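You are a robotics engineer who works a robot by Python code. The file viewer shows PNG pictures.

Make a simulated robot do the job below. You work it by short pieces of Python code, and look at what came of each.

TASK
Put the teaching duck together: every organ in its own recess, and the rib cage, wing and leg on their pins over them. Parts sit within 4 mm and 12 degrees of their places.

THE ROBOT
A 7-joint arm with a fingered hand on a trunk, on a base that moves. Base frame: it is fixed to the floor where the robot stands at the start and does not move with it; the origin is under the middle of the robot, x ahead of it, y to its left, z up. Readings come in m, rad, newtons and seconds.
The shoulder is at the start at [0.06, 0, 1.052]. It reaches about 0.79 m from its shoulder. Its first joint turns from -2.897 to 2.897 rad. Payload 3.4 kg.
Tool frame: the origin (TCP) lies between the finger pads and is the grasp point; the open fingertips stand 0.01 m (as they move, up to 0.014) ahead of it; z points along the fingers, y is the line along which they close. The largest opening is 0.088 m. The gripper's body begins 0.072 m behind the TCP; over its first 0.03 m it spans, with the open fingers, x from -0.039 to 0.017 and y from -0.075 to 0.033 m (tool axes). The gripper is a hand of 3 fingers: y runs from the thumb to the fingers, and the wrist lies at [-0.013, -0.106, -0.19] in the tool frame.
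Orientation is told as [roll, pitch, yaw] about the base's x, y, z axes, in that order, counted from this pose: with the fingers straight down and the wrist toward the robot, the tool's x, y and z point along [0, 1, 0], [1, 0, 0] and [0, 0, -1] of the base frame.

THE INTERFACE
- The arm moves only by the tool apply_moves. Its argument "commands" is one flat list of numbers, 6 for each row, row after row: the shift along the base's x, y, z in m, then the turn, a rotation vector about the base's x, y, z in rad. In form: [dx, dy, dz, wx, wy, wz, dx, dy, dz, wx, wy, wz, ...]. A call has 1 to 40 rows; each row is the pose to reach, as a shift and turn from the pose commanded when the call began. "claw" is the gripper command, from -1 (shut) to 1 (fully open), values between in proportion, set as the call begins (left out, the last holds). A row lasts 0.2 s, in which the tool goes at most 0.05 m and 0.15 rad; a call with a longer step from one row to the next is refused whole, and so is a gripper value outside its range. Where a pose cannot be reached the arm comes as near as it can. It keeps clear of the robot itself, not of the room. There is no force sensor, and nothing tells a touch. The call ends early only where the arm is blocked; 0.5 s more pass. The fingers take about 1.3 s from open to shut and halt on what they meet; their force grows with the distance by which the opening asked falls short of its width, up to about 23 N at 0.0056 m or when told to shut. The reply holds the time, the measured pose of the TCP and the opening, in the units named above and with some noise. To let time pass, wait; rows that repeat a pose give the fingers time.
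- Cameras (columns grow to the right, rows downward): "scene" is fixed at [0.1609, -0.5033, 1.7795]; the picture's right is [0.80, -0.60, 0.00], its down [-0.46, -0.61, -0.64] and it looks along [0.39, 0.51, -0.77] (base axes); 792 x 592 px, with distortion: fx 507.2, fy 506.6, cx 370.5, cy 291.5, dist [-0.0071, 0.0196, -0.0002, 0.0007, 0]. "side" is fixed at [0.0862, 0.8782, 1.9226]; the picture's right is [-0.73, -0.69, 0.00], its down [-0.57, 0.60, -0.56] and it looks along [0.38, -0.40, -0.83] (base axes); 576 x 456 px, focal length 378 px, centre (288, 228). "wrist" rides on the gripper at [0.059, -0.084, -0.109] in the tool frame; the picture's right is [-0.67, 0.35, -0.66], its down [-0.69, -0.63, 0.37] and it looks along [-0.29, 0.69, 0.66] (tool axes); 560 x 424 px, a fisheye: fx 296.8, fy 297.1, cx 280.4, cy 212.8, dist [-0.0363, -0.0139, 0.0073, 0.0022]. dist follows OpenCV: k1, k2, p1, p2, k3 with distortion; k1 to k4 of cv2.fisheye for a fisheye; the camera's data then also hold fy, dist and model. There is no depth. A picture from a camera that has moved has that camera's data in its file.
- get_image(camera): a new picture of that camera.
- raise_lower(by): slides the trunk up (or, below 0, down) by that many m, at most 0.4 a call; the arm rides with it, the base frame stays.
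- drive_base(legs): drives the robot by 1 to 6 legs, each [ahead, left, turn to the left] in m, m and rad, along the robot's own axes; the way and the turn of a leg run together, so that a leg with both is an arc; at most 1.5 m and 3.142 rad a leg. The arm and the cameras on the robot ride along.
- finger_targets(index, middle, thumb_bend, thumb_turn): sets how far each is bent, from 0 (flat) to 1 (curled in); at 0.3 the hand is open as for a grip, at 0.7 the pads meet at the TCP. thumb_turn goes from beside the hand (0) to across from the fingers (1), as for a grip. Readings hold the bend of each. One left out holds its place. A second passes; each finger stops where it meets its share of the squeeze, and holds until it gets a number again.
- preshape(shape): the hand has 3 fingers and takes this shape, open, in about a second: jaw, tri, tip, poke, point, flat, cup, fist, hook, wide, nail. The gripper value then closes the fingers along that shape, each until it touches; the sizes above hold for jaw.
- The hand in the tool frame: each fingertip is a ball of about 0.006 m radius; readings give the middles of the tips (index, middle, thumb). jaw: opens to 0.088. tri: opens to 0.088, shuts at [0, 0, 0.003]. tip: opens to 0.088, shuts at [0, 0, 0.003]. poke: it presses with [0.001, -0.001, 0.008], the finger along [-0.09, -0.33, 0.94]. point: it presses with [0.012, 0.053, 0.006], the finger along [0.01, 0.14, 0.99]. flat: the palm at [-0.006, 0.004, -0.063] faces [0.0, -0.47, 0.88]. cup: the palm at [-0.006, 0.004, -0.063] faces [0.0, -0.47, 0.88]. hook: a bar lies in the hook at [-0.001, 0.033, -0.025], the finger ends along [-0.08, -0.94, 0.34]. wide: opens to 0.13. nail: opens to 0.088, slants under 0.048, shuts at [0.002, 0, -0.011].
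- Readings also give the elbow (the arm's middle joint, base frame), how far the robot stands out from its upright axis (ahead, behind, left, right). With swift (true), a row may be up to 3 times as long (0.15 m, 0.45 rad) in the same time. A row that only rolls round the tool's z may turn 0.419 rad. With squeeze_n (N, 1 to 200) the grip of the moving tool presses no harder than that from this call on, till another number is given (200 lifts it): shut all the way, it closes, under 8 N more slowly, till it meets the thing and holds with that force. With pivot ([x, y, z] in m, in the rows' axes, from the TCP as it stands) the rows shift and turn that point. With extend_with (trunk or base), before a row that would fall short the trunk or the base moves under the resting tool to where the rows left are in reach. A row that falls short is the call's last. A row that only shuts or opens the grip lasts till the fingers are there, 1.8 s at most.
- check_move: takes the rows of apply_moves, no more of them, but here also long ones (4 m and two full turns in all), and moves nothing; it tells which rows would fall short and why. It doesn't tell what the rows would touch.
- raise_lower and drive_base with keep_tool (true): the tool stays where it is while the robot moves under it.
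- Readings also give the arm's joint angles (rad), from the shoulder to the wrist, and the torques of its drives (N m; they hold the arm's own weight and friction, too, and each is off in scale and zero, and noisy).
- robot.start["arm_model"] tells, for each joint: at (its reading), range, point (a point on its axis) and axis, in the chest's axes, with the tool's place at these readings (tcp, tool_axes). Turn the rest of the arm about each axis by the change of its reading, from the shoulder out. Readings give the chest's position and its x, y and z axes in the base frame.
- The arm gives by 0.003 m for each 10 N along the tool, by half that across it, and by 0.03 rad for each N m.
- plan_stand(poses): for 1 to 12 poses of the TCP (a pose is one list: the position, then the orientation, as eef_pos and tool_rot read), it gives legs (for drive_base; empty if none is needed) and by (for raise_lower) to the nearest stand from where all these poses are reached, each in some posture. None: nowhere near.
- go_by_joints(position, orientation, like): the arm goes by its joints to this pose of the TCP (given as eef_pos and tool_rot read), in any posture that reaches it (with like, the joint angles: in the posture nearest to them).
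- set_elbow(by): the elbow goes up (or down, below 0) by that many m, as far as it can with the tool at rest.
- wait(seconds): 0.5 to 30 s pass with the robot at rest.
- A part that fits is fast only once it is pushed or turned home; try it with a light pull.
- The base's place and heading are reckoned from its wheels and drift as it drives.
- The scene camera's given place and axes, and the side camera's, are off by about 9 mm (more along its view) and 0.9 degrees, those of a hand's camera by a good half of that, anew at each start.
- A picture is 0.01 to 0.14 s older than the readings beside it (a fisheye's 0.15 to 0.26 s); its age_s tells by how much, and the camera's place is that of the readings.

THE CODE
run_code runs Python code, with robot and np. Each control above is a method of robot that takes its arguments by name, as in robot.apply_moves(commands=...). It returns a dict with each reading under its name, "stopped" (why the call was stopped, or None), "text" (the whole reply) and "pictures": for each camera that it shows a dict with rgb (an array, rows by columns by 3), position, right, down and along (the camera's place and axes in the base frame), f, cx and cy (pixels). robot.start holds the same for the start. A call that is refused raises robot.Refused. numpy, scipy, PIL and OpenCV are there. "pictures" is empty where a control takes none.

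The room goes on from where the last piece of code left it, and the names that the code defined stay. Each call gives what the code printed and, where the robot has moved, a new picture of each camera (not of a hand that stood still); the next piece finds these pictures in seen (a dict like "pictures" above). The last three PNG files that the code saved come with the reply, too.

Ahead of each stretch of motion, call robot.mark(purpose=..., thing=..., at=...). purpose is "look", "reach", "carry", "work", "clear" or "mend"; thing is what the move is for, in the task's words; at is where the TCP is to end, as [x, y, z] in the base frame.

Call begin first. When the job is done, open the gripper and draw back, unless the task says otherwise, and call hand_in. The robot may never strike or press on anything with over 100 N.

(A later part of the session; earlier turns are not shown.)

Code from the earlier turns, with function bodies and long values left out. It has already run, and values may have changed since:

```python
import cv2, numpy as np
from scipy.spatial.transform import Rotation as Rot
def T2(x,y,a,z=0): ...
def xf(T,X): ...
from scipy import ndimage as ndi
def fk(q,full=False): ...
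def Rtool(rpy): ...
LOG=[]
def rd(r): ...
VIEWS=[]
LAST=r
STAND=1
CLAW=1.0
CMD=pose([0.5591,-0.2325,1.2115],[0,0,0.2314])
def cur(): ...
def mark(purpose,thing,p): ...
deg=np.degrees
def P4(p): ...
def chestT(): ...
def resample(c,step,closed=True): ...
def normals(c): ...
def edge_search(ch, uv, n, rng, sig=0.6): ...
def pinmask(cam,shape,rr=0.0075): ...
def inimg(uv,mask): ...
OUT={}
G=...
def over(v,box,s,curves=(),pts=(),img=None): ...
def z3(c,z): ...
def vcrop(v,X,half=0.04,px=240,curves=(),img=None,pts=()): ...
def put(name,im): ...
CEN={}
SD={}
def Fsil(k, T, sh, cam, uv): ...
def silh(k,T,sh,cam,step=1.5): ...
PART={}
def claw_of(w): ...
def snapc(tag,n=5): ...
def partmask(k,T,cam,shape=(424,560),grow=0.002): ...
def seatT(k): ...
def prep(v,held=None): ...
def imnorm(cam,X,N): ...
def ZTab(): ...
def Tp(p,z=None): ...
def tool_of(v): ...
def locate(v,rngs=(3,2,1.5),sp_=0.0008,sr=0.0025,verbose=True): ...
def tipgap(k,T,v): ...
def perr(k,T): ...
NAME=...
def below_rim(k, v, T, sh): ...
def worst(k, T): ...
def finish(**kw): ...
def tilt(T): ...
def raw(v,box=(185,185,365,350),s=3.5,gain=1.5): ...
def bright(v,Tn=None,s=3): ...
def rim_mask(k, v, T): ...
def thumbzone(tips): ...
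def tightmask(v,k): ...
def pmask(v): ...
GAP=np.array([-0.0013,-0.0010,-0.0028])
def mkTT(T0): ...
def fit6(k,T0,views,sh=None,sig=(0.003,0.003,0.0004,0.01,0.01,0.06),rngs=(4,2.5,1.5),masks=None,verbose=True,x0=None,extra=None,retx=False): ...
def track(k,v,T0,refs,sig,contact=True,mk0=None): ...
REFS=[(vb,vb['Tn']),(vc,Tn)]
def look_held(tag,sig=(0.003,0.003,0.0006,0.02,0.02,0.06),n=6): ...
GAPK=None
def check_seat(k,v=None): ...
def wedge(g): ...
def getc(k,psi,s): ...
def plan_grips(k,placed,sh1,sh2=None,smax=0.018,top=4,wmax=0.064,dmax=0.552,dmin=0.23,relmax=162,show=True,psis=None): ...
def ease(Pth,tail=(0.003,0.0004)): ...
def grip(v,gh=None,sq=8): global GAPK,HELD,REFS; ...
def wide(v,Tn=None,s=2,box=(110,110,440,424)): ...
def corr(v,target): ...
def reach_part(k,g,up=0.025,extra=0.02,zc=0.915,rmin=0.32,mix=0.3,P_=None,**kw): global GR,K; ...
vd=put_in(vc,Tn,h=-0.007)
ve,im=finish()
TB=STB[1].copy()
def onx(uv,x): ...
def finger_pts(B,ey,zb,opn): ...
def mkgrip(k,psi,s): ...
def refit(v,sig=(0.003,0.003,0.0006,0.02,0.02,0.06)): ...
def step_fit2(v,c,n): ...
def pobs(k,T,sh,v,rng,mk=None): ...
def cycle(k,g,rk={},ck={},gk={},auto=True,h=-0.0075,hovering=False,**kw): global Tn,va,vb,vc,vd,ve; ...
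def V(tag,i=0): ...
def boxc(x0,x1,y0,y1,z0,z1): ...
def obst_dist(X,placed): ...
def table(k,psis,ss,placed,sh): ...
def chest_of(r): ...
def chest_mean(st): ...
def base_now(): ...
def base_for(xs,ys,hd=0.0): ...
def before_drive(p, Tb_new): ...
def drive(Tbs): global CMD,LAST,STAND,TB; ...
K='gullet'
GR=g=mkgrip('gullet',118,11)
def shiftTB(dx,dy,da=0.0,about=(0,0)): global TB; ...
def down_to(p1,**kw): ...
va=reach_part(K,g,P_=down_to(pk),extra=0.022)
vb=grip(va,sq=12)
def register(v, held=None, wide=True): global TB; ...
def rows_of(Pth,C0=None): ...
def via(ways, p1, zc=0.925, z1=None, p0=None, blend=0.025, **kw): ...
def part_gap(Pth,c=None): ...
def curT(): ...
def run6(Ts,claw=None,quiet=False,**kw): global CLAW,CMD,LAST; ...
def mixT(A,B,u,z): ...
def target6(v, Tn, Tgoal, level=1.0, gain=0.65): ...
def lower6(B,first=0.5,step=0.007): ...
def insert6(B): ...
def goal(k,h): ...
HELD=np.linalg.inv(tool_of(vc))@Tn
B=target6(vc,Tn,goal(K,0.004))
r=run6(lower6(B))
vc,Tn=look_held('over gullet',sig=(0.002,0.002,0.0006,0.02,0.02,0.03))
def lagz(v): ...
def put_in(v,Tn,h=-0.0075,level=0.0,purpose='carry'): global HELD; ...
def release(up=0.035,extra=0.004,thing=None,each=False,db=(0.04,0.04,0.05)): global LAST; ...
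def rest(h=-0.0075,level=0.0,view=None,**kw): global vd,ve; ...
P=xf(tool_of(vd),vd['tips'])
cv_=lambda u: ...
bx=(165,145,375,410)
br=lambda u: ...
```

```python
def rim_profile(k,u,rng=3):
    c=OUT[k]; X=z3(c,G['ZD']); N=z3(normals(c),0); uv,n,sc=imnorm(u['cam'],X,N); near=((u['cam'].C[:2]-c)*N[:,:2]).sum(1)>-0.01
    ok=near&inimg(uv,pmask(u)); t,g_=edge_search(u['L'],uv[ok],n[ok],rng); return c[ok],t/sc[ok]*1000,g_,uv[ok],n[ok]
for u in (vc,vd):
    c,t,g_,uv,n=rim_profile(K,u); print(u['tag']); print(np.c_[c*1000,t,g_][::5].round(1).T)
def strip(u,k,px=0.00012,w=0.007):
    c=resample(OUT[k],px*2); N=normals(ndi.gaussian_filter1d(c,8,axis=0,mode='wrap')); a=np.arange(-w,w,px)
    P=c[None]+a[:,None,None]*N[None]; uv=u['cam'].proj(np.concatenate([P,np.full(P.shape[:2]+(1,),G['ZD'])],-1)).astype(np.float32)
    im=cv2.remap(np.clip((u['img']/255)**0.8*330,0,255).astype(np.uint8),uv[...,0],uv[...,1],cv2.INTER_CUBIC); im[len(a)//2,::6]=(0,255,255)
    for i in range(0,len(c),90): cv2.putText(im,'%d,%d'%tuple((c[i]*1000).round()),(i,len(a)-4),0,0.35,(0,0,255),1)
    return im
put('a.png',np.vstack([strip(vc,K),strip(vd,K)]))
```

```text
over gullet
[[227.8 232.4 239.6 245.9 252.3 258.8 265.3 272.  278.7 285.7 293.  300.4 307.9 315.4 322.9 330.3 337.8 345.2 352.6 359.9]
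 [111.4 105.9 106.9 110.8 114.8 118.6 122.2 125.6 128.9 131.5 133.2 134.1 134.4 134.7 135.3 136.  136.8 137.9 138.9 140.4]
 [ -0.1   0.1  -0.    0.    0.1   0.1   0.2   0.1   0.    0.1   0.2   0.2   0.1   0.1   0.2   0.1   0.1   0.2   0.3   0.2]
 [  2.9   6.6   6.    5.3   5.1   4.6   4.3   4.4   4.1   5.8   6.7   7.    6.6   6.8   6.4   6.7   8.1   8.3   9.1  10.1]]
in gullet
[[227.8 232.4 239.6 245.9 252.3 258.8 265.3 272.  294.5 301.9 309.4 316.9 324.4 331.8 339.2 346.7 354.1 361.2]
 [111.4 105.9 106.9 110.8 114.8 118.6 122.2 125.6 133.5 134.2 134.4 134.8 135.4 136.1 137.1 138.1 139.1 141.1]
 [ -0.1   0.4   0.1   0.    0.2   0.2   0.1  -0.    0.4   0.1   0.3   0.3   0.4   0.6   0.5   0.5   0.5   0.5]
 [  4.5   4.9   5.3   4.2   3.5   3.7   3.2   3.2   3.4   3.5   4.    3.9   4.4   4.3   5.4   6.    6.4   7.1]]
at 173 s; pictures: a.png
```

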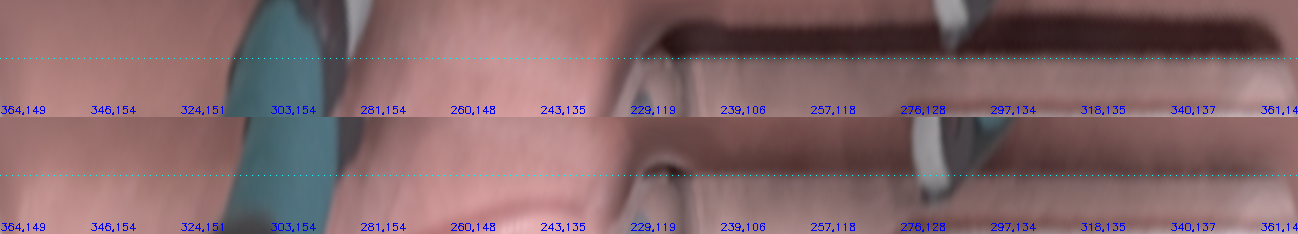

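```python
vd['gap']=GAPK
for u,T0 in ((va,Tp(va['x'])),(vb,vb['Tn']),(V('over gullet high'),V('over gullet high')['Tn']),(vc,vc['Tn']),(vd,vd['Tr'])):
    T,e,Ob=fit6(K,T0,[u],sig=(0.005,0.005,0.005,0.1,0.1,0.06),rngs=(4,2,1.5,1.5),masks=[pmask(u)],verbose=False)
    print(u['tag'],'z vs table/face %.2f'%((T[2,3]-(ZTab() if u is va or u is vb else G['ZD']))*1000),'d',((T[:3,3]-T0[:3,3])*1000).round(2),deg(Rot.from_matrix(T[:3,:3]@T0[:3,:3].T).as_rotvec()).round(2),'err %.2f'%e,tipgap(K,T,u))
print(*perr(K,T))
put('a.png',over(vd,bx,3.2,[(silh(K,T,PART[K]['sh'],vd['cam'])[0],(0,255,0),True),(z3(OUT[K],G['ZD']),(0,255,255),True)],[(Ob[0][1][0],(255,255,0))],img=br(vd)))
```

```text
hover gullet z vs table/face -0.09 d [ 0.38  0.1  -0.09] [-1.22 -1.7   0.3 ] err 0.35 (array([11.3, 13.4, 10. ]), array([40.3, 40.5, 41.3]))
grip gullet z vs table/face 0.54 d [0.3  0.28 0.22] [-1.05 -1.16  0.29] err 0.27 (array([-0.8,  0. , -4. ]), array([13.3, 14.5, 14.9]))
over gullet high z vs table/face 26.62 d [ 0.03  0.08 -0.13] [-0.16 -0.17 -0.05] err 0.21 (array([-1.2, -1.5, -1.8]), array([14.2, 15.3, 15.2]))
over gullet z vs table/face 6.18 d [-0.01  0.04 -0.07] [-0.02  0.   -0.  ] err 0.21 (array([-1.1, -1.4, -1.9]), array([13.9, 15.1, 15.1]))
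in gullet z vs table/face -1.85 d [ 0.37 -0.17  0.32] [ 2.16 -0.44 -0.55] err 0.27 (array([-1.7, -1.1, -3.4]), array([13.2, 15.1, 14. ]))
part off mm [ 0.5  -0.06 -1.85] deg [ 2.77 -0.45 -0.7 ]
at 173 s; pictures: a.png
```

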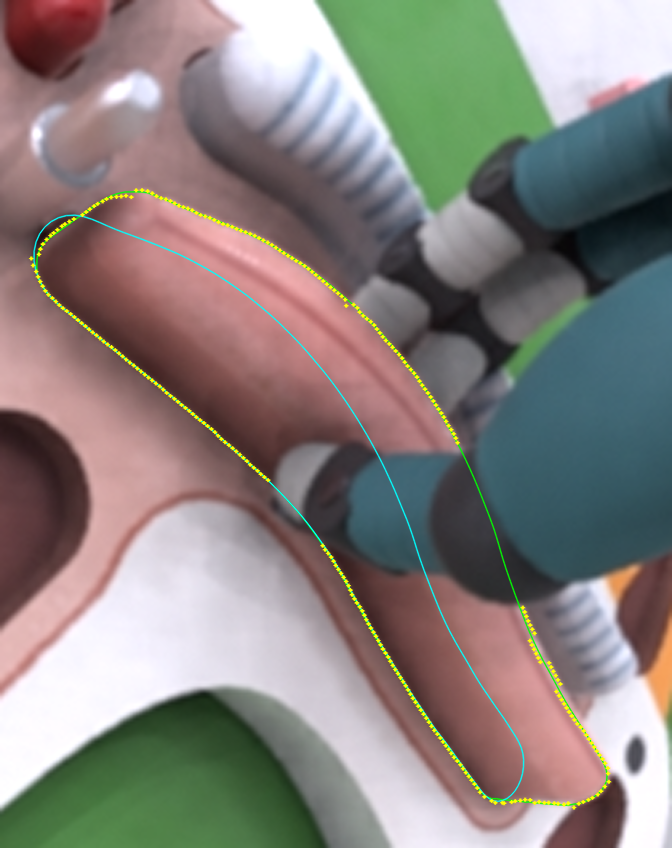

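```python
def wrench(r1,r0):
    q=np.array(r1['joint angles']); T,Ps,As=fk(q,True); Tc=np.linalg.inv(TB)@chestT(); R=Tc[:3,:3]
    J=np.vstack([(np.cross(As,T[:3,3]-Ps)@R.T).T,(As@R.T).T]); dt=-(np.array(r1['joint torques'])-np.array(r0['joint torques'])); w=np.array([1,1,1,2,6,6,12.])
    f3=np.linalg.lstsq(J[:3].T*w[:,None],dt*w,rcond=None)[0]; f6=np.linalg.lstsq(J.T*w[:,None],dt*w,rcond=None)[0]
    return f3.round(1),(J[:3].T@f3-dt).round(2),f6.round(2)
print(wrench(vd['read'],vc['read']))
print([d['joint torques'] for d in LOG[-4:]])
kk=[u for u in VIEWS if u['tag']=='in kidney'][0]
for u in (vc,vd):
    T,e,Ob=fit6('trachea',seatT('trachea'),[u],sig=(0.0008,0.0008,0.003,0.03,0.01,0.01),masks=[pmask(u)|u['hm']|below_rim('trachea',u,seatT('trachea'),PART['trachea']['sh'])|partmask('gullet',u['Tn'],u['cam'])],rngs=(4,2,1.5),verbose=False); print(u['tag'],*perr('trachea',T),e)
bx2=(255,180,345,300)
put('a.png',np.hstack([over(u,bx2,7,img=np.clip(u['img']*2,0,255).astype(np.uint8)) for u in (vc,vd)]))
```

```text
(array([ 0. ,  2.5, 12.7]), array([-0.04, -0.36, -0.03,  0.2 , -0.13, -0.01,  0.07]), array([ 1.73,  3.68, 12.12, -0.15,  0.6 ,  0.5 ]))
[[0.26, -12.85, -5.74, -2.7, -0.3, -0.38, 0.05], [0.77, -9.76, 8.94, -0.58, 0.39, -0.51, 0.09], [-0.01, -8.85, 8.27, -1.18, 0.14, -0.77, 0.01], [0.45, -6.55, 2.21, -0.08, -0.28, 0.99, 0.02]]
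over gullet part off mm [-0.51  1.18 -7.75] deg [2.38 0.5  0.11] 0.4974049069222125
in gullet part off mm [-0.39  0.72 -7.72] deg [0.83 0.43 0.13] 0.40672635825644704
at 173 s; pictures: a.png
```

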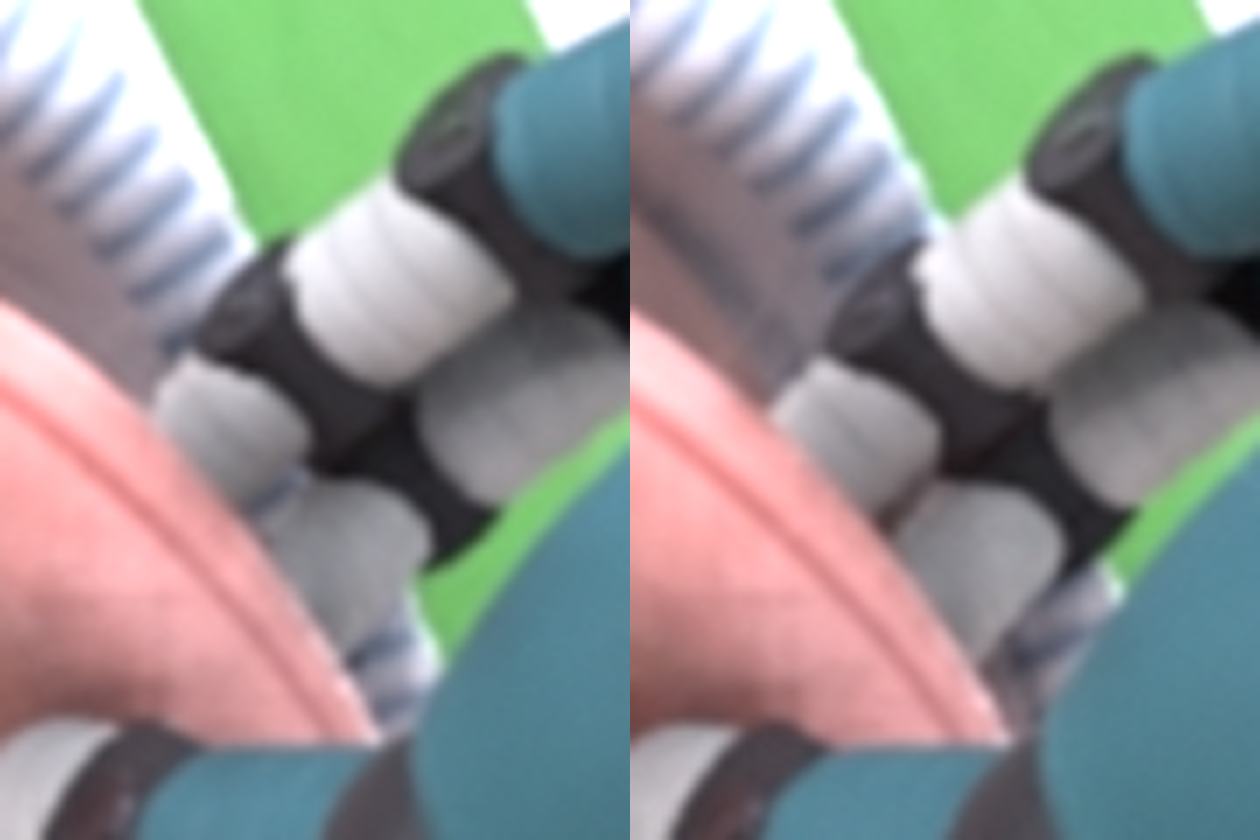

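```python
def look_in(tag=None):
    u=snapc('in '+K); prep(u,(K,tool_of(u)@HELD)); locate(u); T=tool_of(u)@HELD; print('if rigid:',*perr(K,T))
    u['tm']=tightmask(u,K); mk=pmask(u)|below_rim(K,u,T,PART[K]['sh'])|pinmask(u['cam'],(424,560))
    Tn2,e,Ob=fit6(K,T,[u],sig=(0.001,0.001,0.003,0.03,0.03,0.02),masks=[mk],rngs=(4,2,1.5),verbose=False); print('seen:',*perr(K,Tn2),'err %.2f'%e); u.update(Tn=Tn2,Ob=Ob,Tr=T,e=e); return u
def shifted(A,d): T=A.copy(); T[:3,3]+=d; return T
A=curT(); Ts=[shifted(A,d) for d in ([0,0.0003,0.004],[-0.0002,0.0012,0.0055],[-0.0002,0.0012,0.003],[-0.0002,0.0012,0.0008],[-0.0002,0.0012,0.0005])]
mark('mend','gullet',Ts[-1][:3,3]); r=run6(Ts); print(wrench(rd(r),vc['read'])[0])
vd=look_in(); put('a.png',wide(vd,vd['Tr']))
```

```text
t 173.7 rows 5 stop None err mm [-1.  -1.1  5.2] rot [ 0.012  0.003 -0.   ] w 0.0172 chest z 1.1108
[-0.4 -0.2 11.3]
locate n 367 med 0.092 vs readings mm [ 0.7 -1.  -0.9] mrad [-0.8 -1.2  0.4] sd mm [0.05 0.06 0.06]
if rigid: part off mm [-0.42  0.28 -2.05] deg [ 0.25  0.06 -0.1 ]
seen: part off mm [-0.07  0.39 -2.61] deg [ 2.04  0.18 -1.35] err 0.33
at 174 s; pictures: scene, wrist, side, a.png
```

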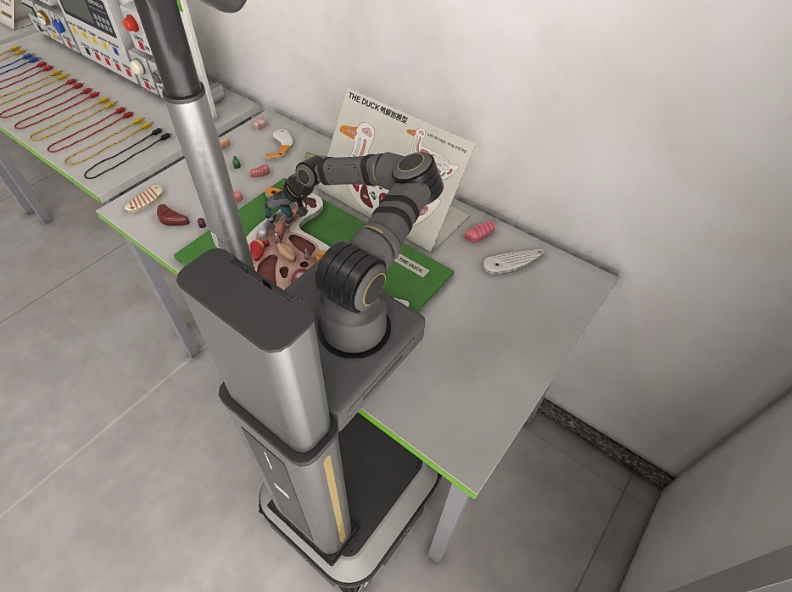

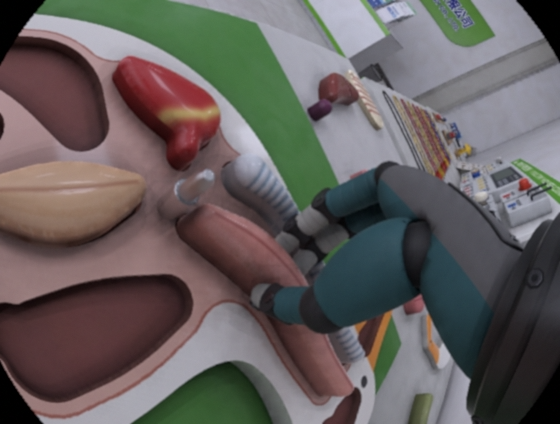

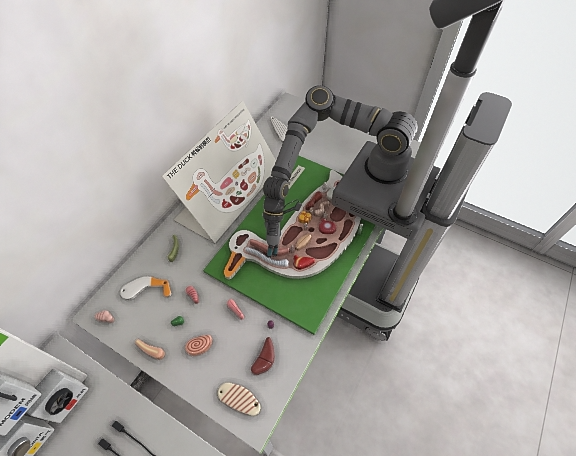

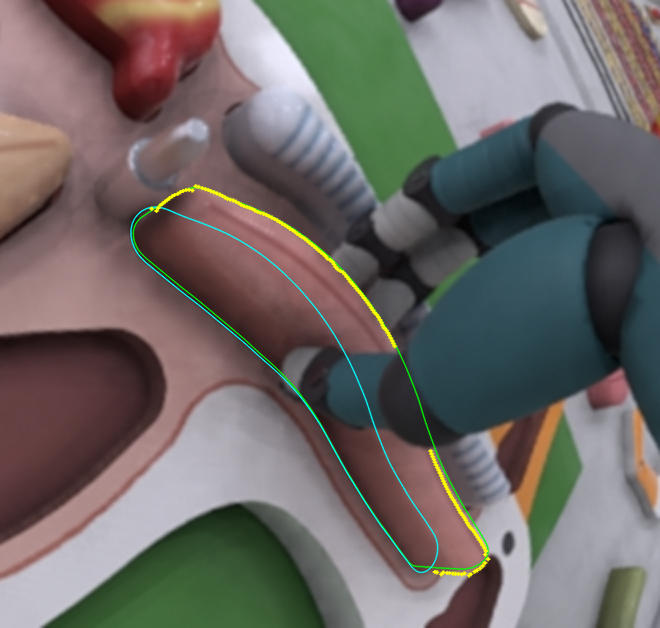

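```python
A=curT(); Ts=[shifted(A,[0,0,z]) for z in (0.005,0.0082,0.009,0.009)]
mark('mend','gullet',Ts[-1][:3,3]); r=run6(Ts); print(wrench(rd(r),vc['read'])[0])
vfree=vc
vc,Tn=look_held('over gullet',sig=(0.002,0.002,0.002,0.04,0.04,0.04),n=10)
put('a.png',np.vstack([np.hstack([wide(vc),over(vc,(110,110,440,424),2,img=br(vc))]),cv2.resize(strip(vc,K),(1320,150))]))
```

```text
t 174.6 rows 4 stop None err mm [ 0.   0.7 -1.5] rot [0.005 0.003 0.001] w 0.017 chest z 1.11
[-0.1  2.3 -2.3]
fit6 gullet d mm [ 0.43 -0.9   0.16] deg [-0.08  0.59 -0.13] err 0.39 n 287 sd [0.08 0.17 0.2  0.34 0.22 0.13]
locate n 368 med 0.087 vs readings mm [-0.5 -1.2  0.2] mrad [ 1.3 -1.8  0.8] sd mm [0.05 0.07 0.06]
in hand moved mm [ 0.1 -0.9 -0.2] deg [-0.2  0.6  0.2] err 0.39 share 0.70 tips [-1.4 -1.  -3.7] [13.5 16.3 13.6]
part off mm [-0.32  0.23  0.99] deg [-0.12  0.67 -0.22] worst 0.6
 region: part off mm [-0.48  2.25  0.09] deg [ 2.7   0.77 -0.25]
at 175 s; pictures: scene, wrist, side, a.png
```

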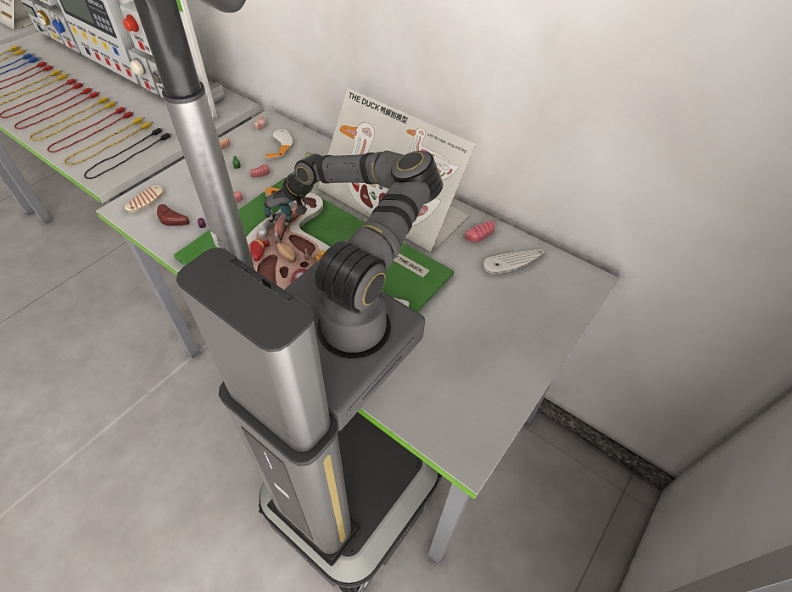

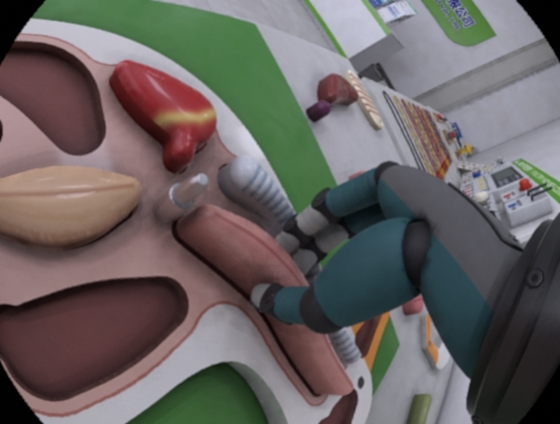

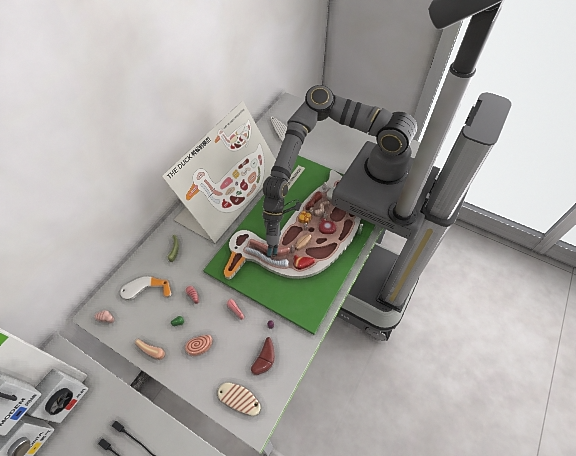

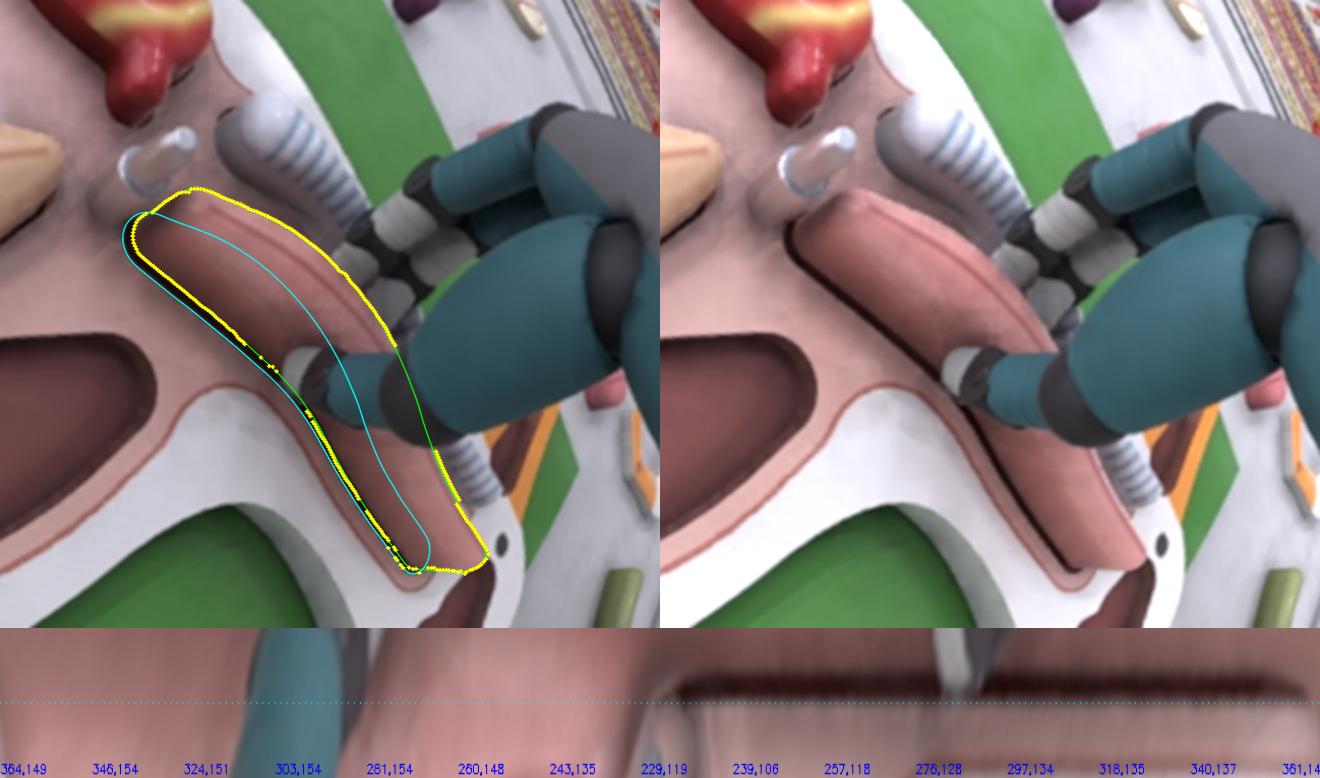

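```python
import inspect
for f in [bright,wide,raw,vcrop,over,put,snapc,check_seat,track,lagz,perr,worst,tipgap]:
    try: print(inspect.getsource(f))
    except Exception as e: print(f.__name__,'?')
print(GR)
vc,Tn=look_held('hover gullet again')
put('a.png',bright(vc,s=3.0))
```

```text
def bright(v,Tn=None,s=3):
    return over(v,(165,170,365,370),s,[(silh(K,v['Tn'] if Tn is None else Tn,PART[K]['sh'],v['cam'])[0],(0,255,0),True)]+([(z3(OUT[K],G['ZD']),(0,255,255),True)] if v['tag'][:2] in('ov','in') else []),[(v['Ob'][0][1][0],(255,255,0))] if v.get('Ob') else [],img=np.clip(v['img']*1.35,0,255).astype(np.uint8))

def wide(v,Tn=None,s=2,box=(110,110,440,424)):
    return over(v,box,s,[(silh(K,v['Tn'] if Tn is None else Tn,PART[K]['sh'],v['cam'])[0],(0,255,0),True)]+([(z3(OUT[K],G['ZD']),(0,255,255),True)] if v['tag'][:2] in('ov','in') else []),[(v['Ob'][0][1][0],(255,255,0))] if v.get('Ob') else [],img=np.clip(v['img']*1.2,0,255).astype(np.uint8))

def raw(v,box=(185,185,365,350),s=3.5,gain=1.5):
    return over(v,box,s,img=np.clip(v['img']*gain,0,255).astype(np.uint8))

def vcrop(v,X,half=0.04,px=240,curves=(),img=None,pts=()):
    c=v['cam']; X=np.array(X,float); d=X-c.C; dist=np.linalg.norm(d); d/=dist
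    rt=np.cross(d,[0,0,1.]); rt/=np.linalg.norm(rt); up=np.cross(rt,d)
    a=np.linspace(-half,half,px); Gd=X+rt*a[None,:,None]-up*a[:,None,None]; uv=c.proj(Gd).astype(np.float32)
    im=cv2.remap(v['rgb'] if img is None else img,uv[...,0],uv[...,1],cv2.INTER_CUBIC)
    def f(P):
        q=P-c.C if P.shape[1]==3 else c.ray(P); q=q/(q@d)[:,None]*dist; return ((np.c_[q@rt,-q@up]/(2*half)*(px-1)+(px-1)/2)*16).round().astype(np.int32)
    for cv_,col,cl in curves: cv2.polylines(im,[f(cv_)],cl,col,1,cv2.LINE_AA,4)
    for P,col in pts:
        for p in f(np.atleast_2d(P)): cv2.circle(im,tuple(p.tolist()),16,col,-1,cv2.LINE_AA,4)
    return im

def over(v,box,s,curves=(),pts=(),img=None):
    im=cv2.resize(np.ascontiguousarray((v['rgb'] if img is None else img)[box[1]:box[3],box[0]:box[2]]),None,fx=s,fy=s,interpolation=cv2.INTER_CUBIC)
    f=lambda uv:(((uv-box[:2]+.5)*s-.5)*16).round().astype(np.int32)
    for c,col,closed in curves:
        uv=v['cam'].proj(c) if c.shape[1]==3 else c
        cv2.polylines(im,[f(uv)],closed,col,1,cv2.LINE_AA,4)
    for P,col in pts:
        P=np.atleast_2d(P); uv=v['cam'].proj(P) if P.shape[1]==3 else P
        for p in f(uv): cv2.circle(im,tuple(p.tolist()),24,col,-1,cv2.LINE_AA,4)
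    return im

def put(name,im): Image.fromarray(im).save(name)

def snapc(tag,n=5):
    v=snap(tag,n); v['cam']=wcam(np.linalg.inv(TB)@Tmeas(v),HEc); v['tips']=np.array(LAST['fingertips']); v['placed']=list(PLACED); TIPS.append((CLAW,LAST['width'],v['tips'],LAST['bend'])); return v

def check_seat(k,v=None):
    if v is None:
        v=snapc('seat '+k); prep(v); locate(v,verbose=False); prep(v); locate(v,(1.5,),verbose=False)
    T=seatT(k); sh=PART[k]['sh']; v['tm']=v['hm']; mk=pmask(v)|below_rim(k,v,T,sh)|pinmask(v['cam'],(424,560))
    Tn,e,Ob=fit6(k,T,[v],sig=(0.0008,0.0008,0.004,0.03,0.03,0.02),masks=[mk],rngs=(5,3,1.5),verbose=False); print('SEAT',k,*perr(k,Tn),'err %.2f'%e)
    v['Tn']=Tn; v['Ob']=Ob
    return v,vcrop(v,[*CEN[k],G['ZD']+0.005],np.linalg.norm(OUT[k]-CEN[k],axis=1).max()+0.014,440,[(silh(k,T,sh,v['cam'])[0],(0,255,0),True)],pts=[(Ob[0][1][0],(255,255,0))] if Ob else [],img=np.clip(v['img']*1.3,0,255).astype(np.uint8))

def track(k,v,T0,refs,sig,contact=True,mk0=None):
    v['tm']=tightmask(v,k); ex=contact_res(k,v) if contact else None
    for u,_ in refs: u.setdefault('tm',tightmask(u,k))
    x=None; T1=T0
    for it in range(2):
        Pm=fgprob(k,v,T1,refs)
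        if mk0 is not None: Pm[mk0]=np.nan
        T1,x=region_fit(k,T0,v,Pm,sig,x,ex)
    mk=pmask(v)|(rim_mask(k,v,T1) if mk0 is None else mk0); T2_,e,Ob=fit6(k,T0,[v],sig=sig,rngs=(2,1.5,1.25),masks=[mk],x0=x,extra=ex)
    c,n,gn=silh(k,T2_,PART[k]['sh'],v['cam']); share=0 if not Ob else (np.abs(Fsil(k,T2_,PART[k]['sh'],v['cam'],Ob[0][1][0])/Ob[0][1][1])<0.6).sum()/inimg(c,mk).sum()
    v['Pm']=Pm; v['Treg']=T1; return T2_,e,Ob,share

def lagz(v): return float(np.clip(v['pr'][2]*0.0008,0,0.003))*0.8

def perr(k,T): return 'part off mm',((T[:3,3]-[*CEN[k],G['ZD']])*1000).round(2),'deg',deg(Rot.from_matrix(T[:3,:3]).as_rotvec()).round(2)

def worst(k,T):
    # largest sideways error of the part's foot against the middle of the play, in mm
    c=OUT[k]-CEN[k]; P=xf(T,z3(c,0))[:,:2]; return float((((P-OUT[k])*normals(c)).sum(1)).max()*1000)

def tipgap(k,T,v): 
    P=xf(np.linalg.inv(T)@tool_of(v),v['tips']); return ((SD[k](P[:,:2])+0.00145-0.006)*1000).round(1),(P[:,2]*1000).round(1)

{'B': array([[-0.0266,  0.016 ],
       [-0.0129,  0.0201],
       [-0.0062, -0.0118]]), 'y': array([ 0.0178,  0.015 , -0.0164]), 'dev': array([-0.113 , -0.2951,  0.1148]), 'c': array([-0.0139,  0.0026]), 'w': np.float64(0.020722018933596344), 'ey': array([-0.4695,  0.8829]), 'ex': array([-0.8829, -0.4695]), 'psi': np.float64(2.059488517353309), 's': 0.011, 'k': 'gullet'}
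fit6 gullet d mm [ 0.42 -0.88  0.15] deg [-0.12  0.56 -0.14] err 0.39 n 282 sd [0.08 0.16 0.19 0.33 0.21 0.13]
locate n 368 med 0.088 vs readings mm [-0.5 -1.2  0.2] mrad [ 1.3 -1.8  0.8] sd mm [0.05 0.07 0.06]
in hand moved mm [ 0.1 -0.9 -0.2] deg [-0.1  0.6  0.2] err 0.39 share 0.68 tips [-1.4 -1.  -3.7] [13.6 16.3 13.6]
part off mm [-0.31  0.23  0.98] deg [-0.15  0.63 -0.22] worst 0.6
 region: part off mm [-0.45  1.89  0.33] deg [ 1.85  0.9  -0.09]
at 175 s; pictures: a.png
```

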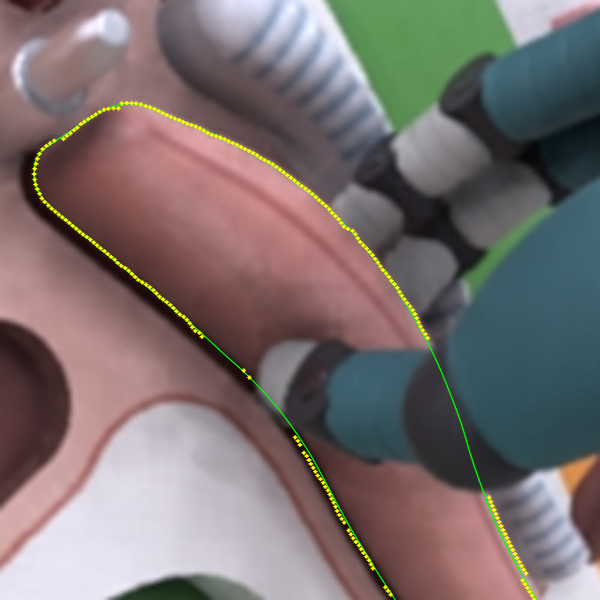

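```python
print([ (i,v['tag']) for i,v in enumerate(VIEWS)][-30:])
im=over(vc,(0,0,560,424),2.2,[(z3(OUT[K],G['ZD']),(0,255,255),True),(z3(OUT['trachea'],G['ZD']),(255,255,0),True)],img=np.clip(vc['img']*1.3,0,255).astype(np.uint8))
put('a.png',im)
print(PART[K]['sh'],OUT[K].min(0),OUT[K].max(0),CEN[K],cur())
```

```text
[(26, 'seat trachea'), (27, 'hover gizzard'), (28, 'grip gizzard'), (29, 'over gizzard'), (30, 'in gizzard'), (31, 'seat gizzard'), (32, 'hover egg'), (33, 'grip egg'), (34, 'over egg'), (35, 'in egg'), (36, 'seat egg'), (37, 'hover ovary'), (38, 'grip ovary'), (39, 'over ovary'), (40, 'in ovary'), (41, 'seat ovary'), (42, 'hover oviduct'), (43, 'grip oviduct'), (44, 'over oviduct'), (45, 'in oviduct'), (46, 'seat oviduct'), (47, 'R2'), (48, 'hover gullet'), (49, 'grip gullet'), (50, 'over gullet high'), (51, 'over gullet'), (52, 'in gullet'), (53, 'in gullet'), (54, 'over gullet'), (55, 'hover gullet again')]
[0.0015 0.0168 0.0057 0.0087] [0.2276 0.1055] [0.3645 0.1549] [0.2887 0.1374] [0.2731 0.1426 0.8522 2.0081]
at 175 s; pictures: a.png
```

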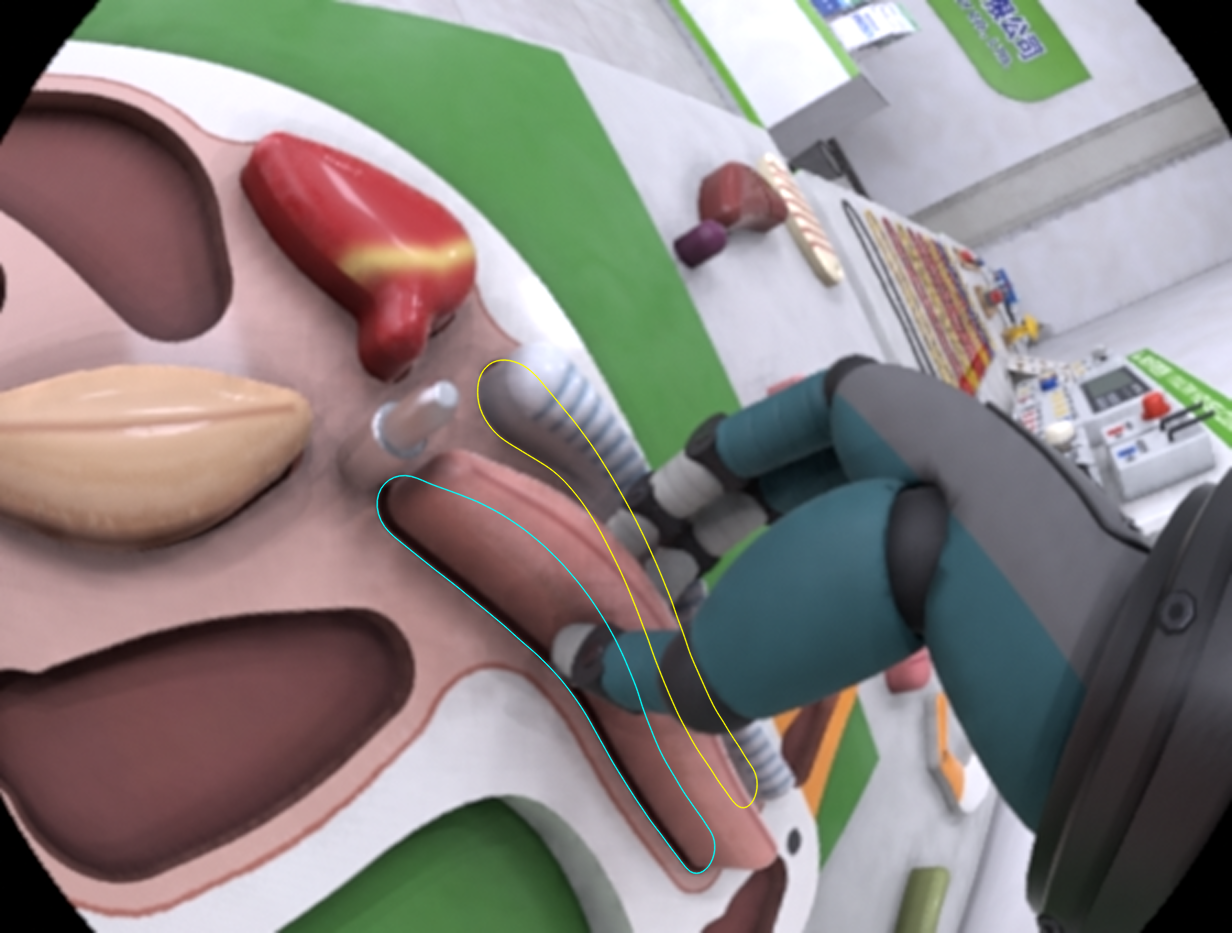

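```python
for i in (48,49,50,51,52,53,54,55):
    v=VIEWS[i]; T0=v.get('Tn')
    if T0 is None: print(i,'no Tn',v.keys()); continue
    print(i,v['tag'],'stored',*perr(K,T0),'inhand',((np.linalg.inv(tool_of(v))@T0)[:3,3]*1000).round(1))
```

```text
48 no Tn dict_keys(['tag', 'p', 'img', 'rgb', 'cam0', 'read', 'cmd', 'stand', 'claw', 'i', 'cam', 'tips', 'placed', 'hm', 'occ', 'skip', 'lin', 'L', 'Gr', 'pr', 'n', 'F0.0', 'x', 'e', 'np', 'tm'])
49 grip gullet stored part off mm [ 286.75 -701.21  -31.67] deg [  0.48  -0.56 158.68] inhand [-11.2 -10.1  17.5]
50 over gullet high stored part off mm [ 0.5  -0.73 26.75] deg [-1.93  3.44  3.65] inhand [-10.4  -9.5  18.1]
51 over gullet stored part off mm [ 0.61 -0.65  6.24] deg [ 0.03 -0.   -0.14] inhand [-10.6  -9.5  18.1]
52 in gullet stored part off mm [ 0.47 -0.11 -1.92] deg [ 2.72 -0.15 -0.65] inhand [-10.8  -9.9  17.9]
53 in gullet stored part off mm [-0.07  0.39 -2.61] deg [ 2.04  0.18 -1.35] inhand [-10.9  -9.6  18.7]
54 over gullet stored part off mm [-0.32  0.23  0.99] deg [-0.12  0.67 -0.22] inhand [-10.4 -10.5  17.9]
55 hover gullet again stored part off mm [-0.31  0.23  0.98] deg [-0.15  0.63 -0.22] inhand [-10.4 -10.5  17.9]
at 175 s; pictures: none, as the robot has not moved
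```

```python
print(GAP,GAPK)
for i in (49,50,51,54,55):
    v=VIEWS[i]; T0=v['Tn']
    mk=pmask(v)|(rim_mask(K,v,T0) if i>50 else False)
    T,e,Ob=fit6(K,T0,[v],sig=(0.005,0.005,0.005,0.08,0.08,0.08),rngs=(2,1.5,1.25),masks=[mk])
    print('   ',i,v['tag'],*perr(K,T),'inhand',((np.linalg.inv(tool_of(v))@T)[:3,3]*1000).round(1),tipgap(K,T,v), 'stored gap',tipgap(K,T0,v)[0])
ims=[over(VIEWS[i],(150,180,400,424),2.4,[(z3(OUT[K],G['ZD']),(0,255,255),True)] if j else [],img=np.clip(VIEWS[i]['img']*1.4,0,255).astype(np.uint8)) for i,j in ((52,0),(53,0),(55,0))]
put('a.png',np.hstack(ims))
```

```text
[-0.0013 -0.001  -0.0028] [-0.0014 -0.0008 -0.0031]
fit6 gullet d mm [-0.08  0.01  0.09] deg [ 1.27 -0.25  0.07] err 0.20 n 295 sd [0.09 0.18 0.22 0.33 0.24 0.16]
    49 grip gullet part off mm [ 286.74 -700.86  -31.58] deg [  0.46  -2.38 158.74] inhand [-11.2 -10.5  17.4] (array([-1.3, -0.5, -3.4]), array([14.7, 15.6, 15. ])) stored gap [-1.4 -0.6 -3.4]
fit6 gullet d mm [-0.01  0.1  -0.11] deg [-0.13 -0.15 -0.05] err 0.21 n 297 sd [0.08 0.16 0.2  0.3  0.22 0.12]
    50 over gullet high part off mm [ 0.53 -0.66 26.63] deg [-2.07  3.29  3.59] inhand [-10.5  -9.5  18.3] (array([-1.2, -1.4, -1.8]), array([14.2, 15.3, 15.2])) stored gap [-1.1 -1.3 -1.9]
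fit6 gullet d mm [-0.01  0.05 -0.07] deg [-0.03  0.    0.  ] err 0.21 n 298 sd [0.08 0.17 0.2  0.31 0.23 0.13]
    51 over gullet part off mm [ 0.61 -0.61  6.18] deg [-0.01 -0.   -0.14] inhand [-10.6  -9.5  18.2] (array([-1.1, -1.4, -1.9]), array([13.9, 15.1, 15.1])) stored gap [-1.1 -1.3 -2. ]
fit6 gullet d mm [ 0.04 -0.27  0.12] deg [0.39 0.55 0.1 ] err 0.39 n 259 sd [0.08 0.19 0.22 0.37 0.24 0.14]
    54 over gullet part off mm [-0.43  0.06  1.11] deg [ 0.27  1.22 -0.12] inhand [-10.3 -10.6  17.8] (array([-1.1, -0.7, -4. ]), array([13.1, 15.9, 13.4])) stored gap [-1.4 -1.  -3.7]
fit6 gullet d mm [ 0.02 -0.16  0.16] deg [0.09 0.15 0.07] err 0.41 n 264 sd [0.08 0.18 0.21 0.37 0.23 0.13]
    55 hover gullet again part off mm [-0.33  0.1   1.14] deg [-0.06  0.78 -0.15] inhand [-10.4 -10.6  17.8] (array([-1.2, -0.8, -3.8]), array([13.3, 16.1, 13.4])) stored gap [-1.4 -1.  -3.7]
at 175 s; pictures: a.png
```

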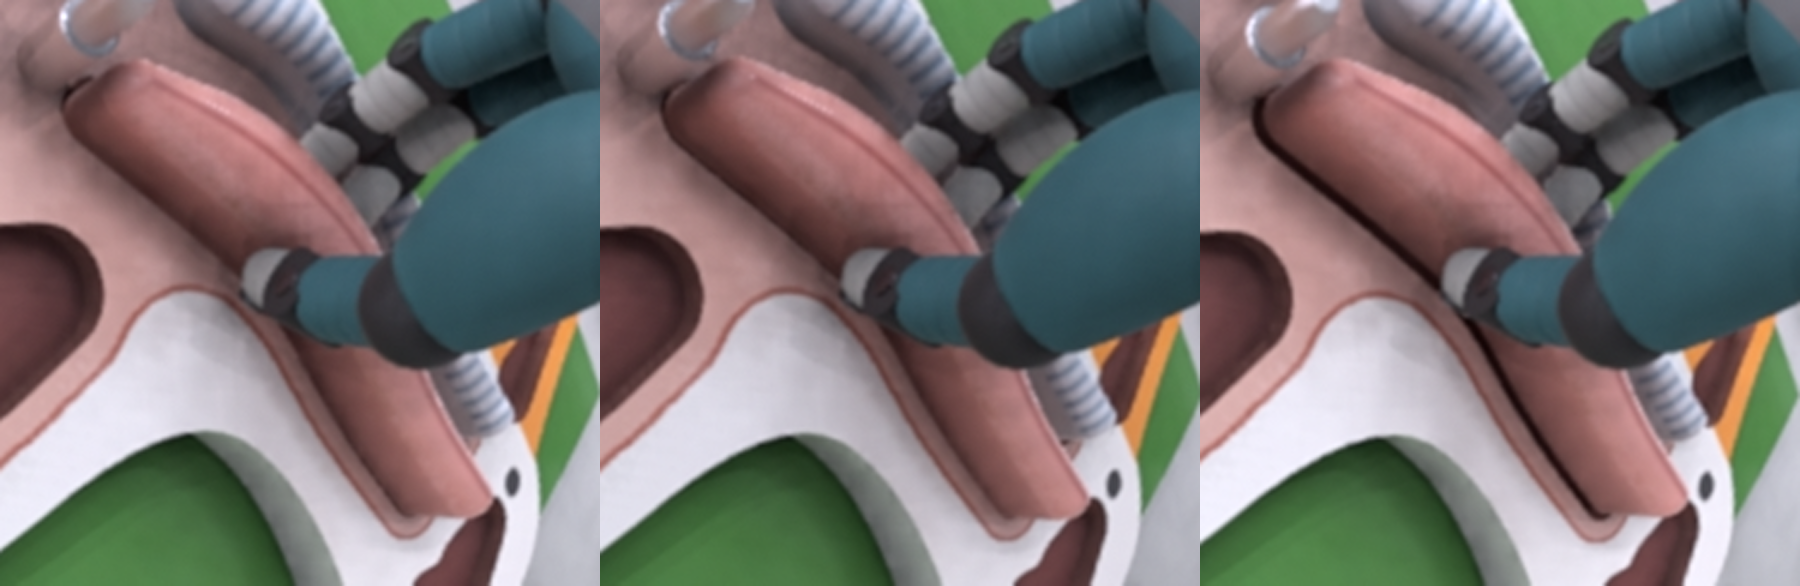

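```python
HELD=np.linalg.inv(tool_of(vc))@vc['Tn']
Tg=T2(CEN[K][0],CEN[K][1]+0.0010,np.radians(0.1),vc['Tn'][2,3]-0.0005)
B=target6(vc,vc['Tn'],Tg,level=0.0,gain=1.0)
print(((B[:3,3]-curT()[:3,3])*1000).round(2),((tool_of(vc)[:3,3]-curT()[:3,3])*1000).round(2))
mark('mend',NAME[K],B[:3,3]); r0=run6([B,B])
vc,Tn=look_held('over gullet')
put('a.png',np.hstack([over(vc,(150,180,400,424),3,img=np.clip(vc['img']*1.4,0,255).astype(np.uint8)),over(vc,(150,180,400,424),3,[(z3(OUT[K],G['ZD']),(0,255,255),True),(silh(K,Tn,PART[K]['sh'],vc['cam'])[0],(0,255,0),True)],img=np.clip(vc['img']*1.4,0,255).astype(np.uint8))]))
```

```text
[ 0.28  0.68 -0.5 ] [ 0.35 -0.61 -1.25]
t 175.1 rows 2 stop None err mm [ 0.3  0.1 -1. ] rot [0.    0.001 0.003] w 0.017 chest z 1.1101
fit6 gullet d mm [-0.07  0.08  0.16] deg [ 0.01 -0.23  0.15] err 0.36 n 295 sd [0.08 0.16 0.18 0.31 0.21 0.12]
locate n 365 med 0.082 vs readings mm [-0.3 -1.6  0.6] mrad [ 2.3 -2.6 -4.6] sd mm [0.05 0.07 0.06]
in hand moved mm [-0.   0.1 -0.2] deg [ 0.1 -0.2 -0.2] err 0.36 share 0.71 tips [-1.4 -1.  -3.6] [13.5 16.2 13.5]
part off mm [-0.15  0.25  1.46] deg [-0.25  0.39  0.13] worst 0.4
 region: part off mm [-0.31  1.76  0.67] deg [1.68 1.08 0.26]
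at 175 s; pictures: scene, wrist, side, a.png
```

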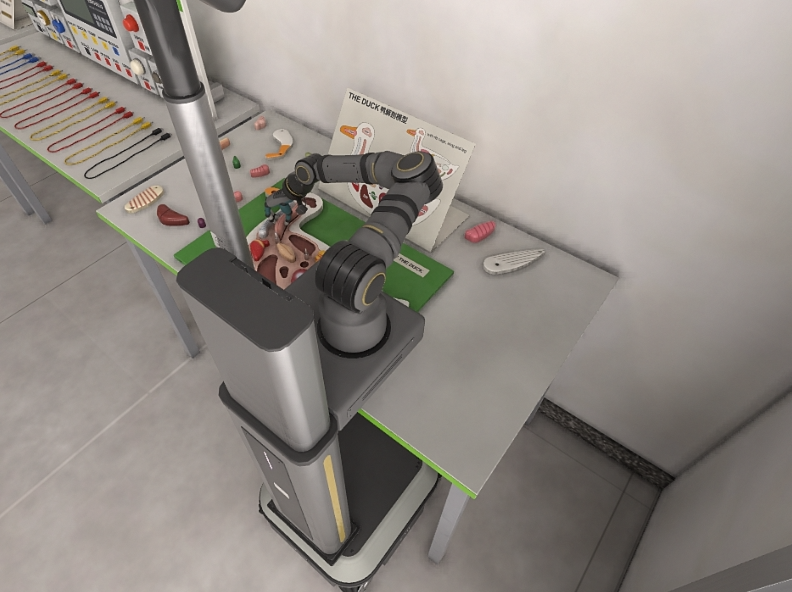

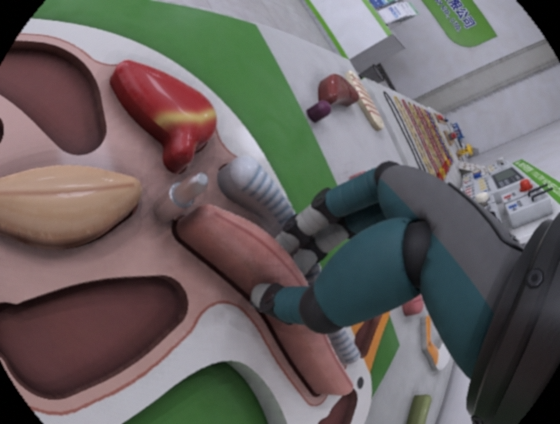

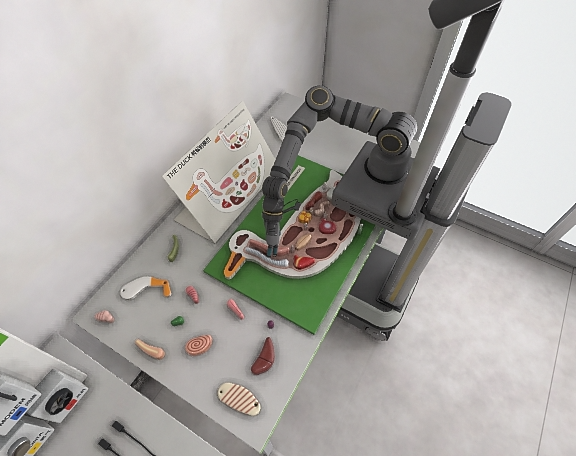

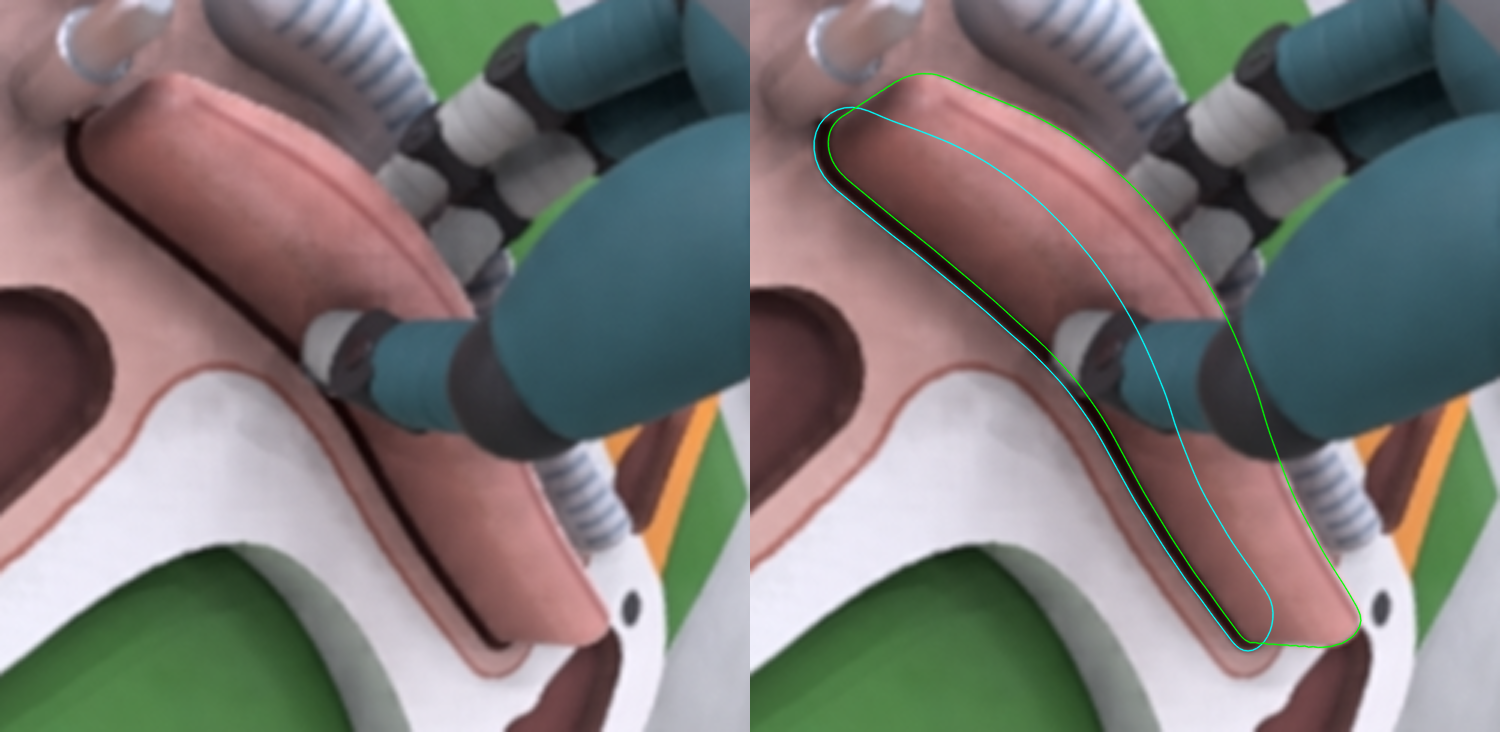

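```python
HELD=np.linalg.inv(tool_of(vc))@vc['Tn']
r0=LAST
Tg=T2(CEN[K][0],CEN[K][1]+0.0010,np.radians(0.1),G['ZD']-0.0035)
B=target6(vc,vc['Tn'],Tg,level=0.0,gain=1.0); A=curT()
print(((B[:3,3]-A[:3,3])*1000).round(2),((tool_of(vc)[:3,3]-A[:3,3])*1000).round(2))
L=A[2,3]-B[2,3]
mark('carry',NAME[K],B[:3,3]); r1=run6([mixT(A,B,1,A[2,3]-z) for z in (0.0005,0.002,L-0.0008,L)])
print(wrench(r1,r0))
vd=look_in()
put('a.png',np.hstack([over(vd,(150,180,400,424),3,img=np.clip(vd['img']*1.4,0,255).astype(np.uint8)),over(vd,(150,180,400,424),3,[(z3(OUT[K],G['ZD']),(0,255,255),True),(silh(K,vd['Tr'],PART[K]['sh'],vd['cam'])[0],(0,255,0),True)],img=np.clip(vd['img']*1.4,0,255).astype(np.uint8))]))
```

```text
[ 0.15  0.76 -4.96] [ 0.21 -1.38 -0.44]
t 176.2 rows 4 stop None err mm [-0.8  0.5  1.6] rot [0.004 0.001 0.001] w 0.0175 chest z 1.1104
(array([-0.8, -3.4, 11. ]), array([-0.24, -0.74, -0.3 ,  0.19, -0.07, -0.01,  0.03]), array([ 0.47, -2.55, 10.4 , -0.09,  0.42,  0.31]))
locate n 363 med 0.088 vs readings mm [ 0.5 -0.6  0.5] mrad [ 1.  -1.4  1.8] sd mm [0.05 0.07 0.06]
if rigid: part off mm [-0.    1.68  0.2 ] deg [-0.15  0.41  0.4 ]
seen: part off mm [-0.12  2.82  0.08] deg [1.44 0.81 1.27] err 0.30
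at 176 s; pictures: scene, wrist, side, a.png
```

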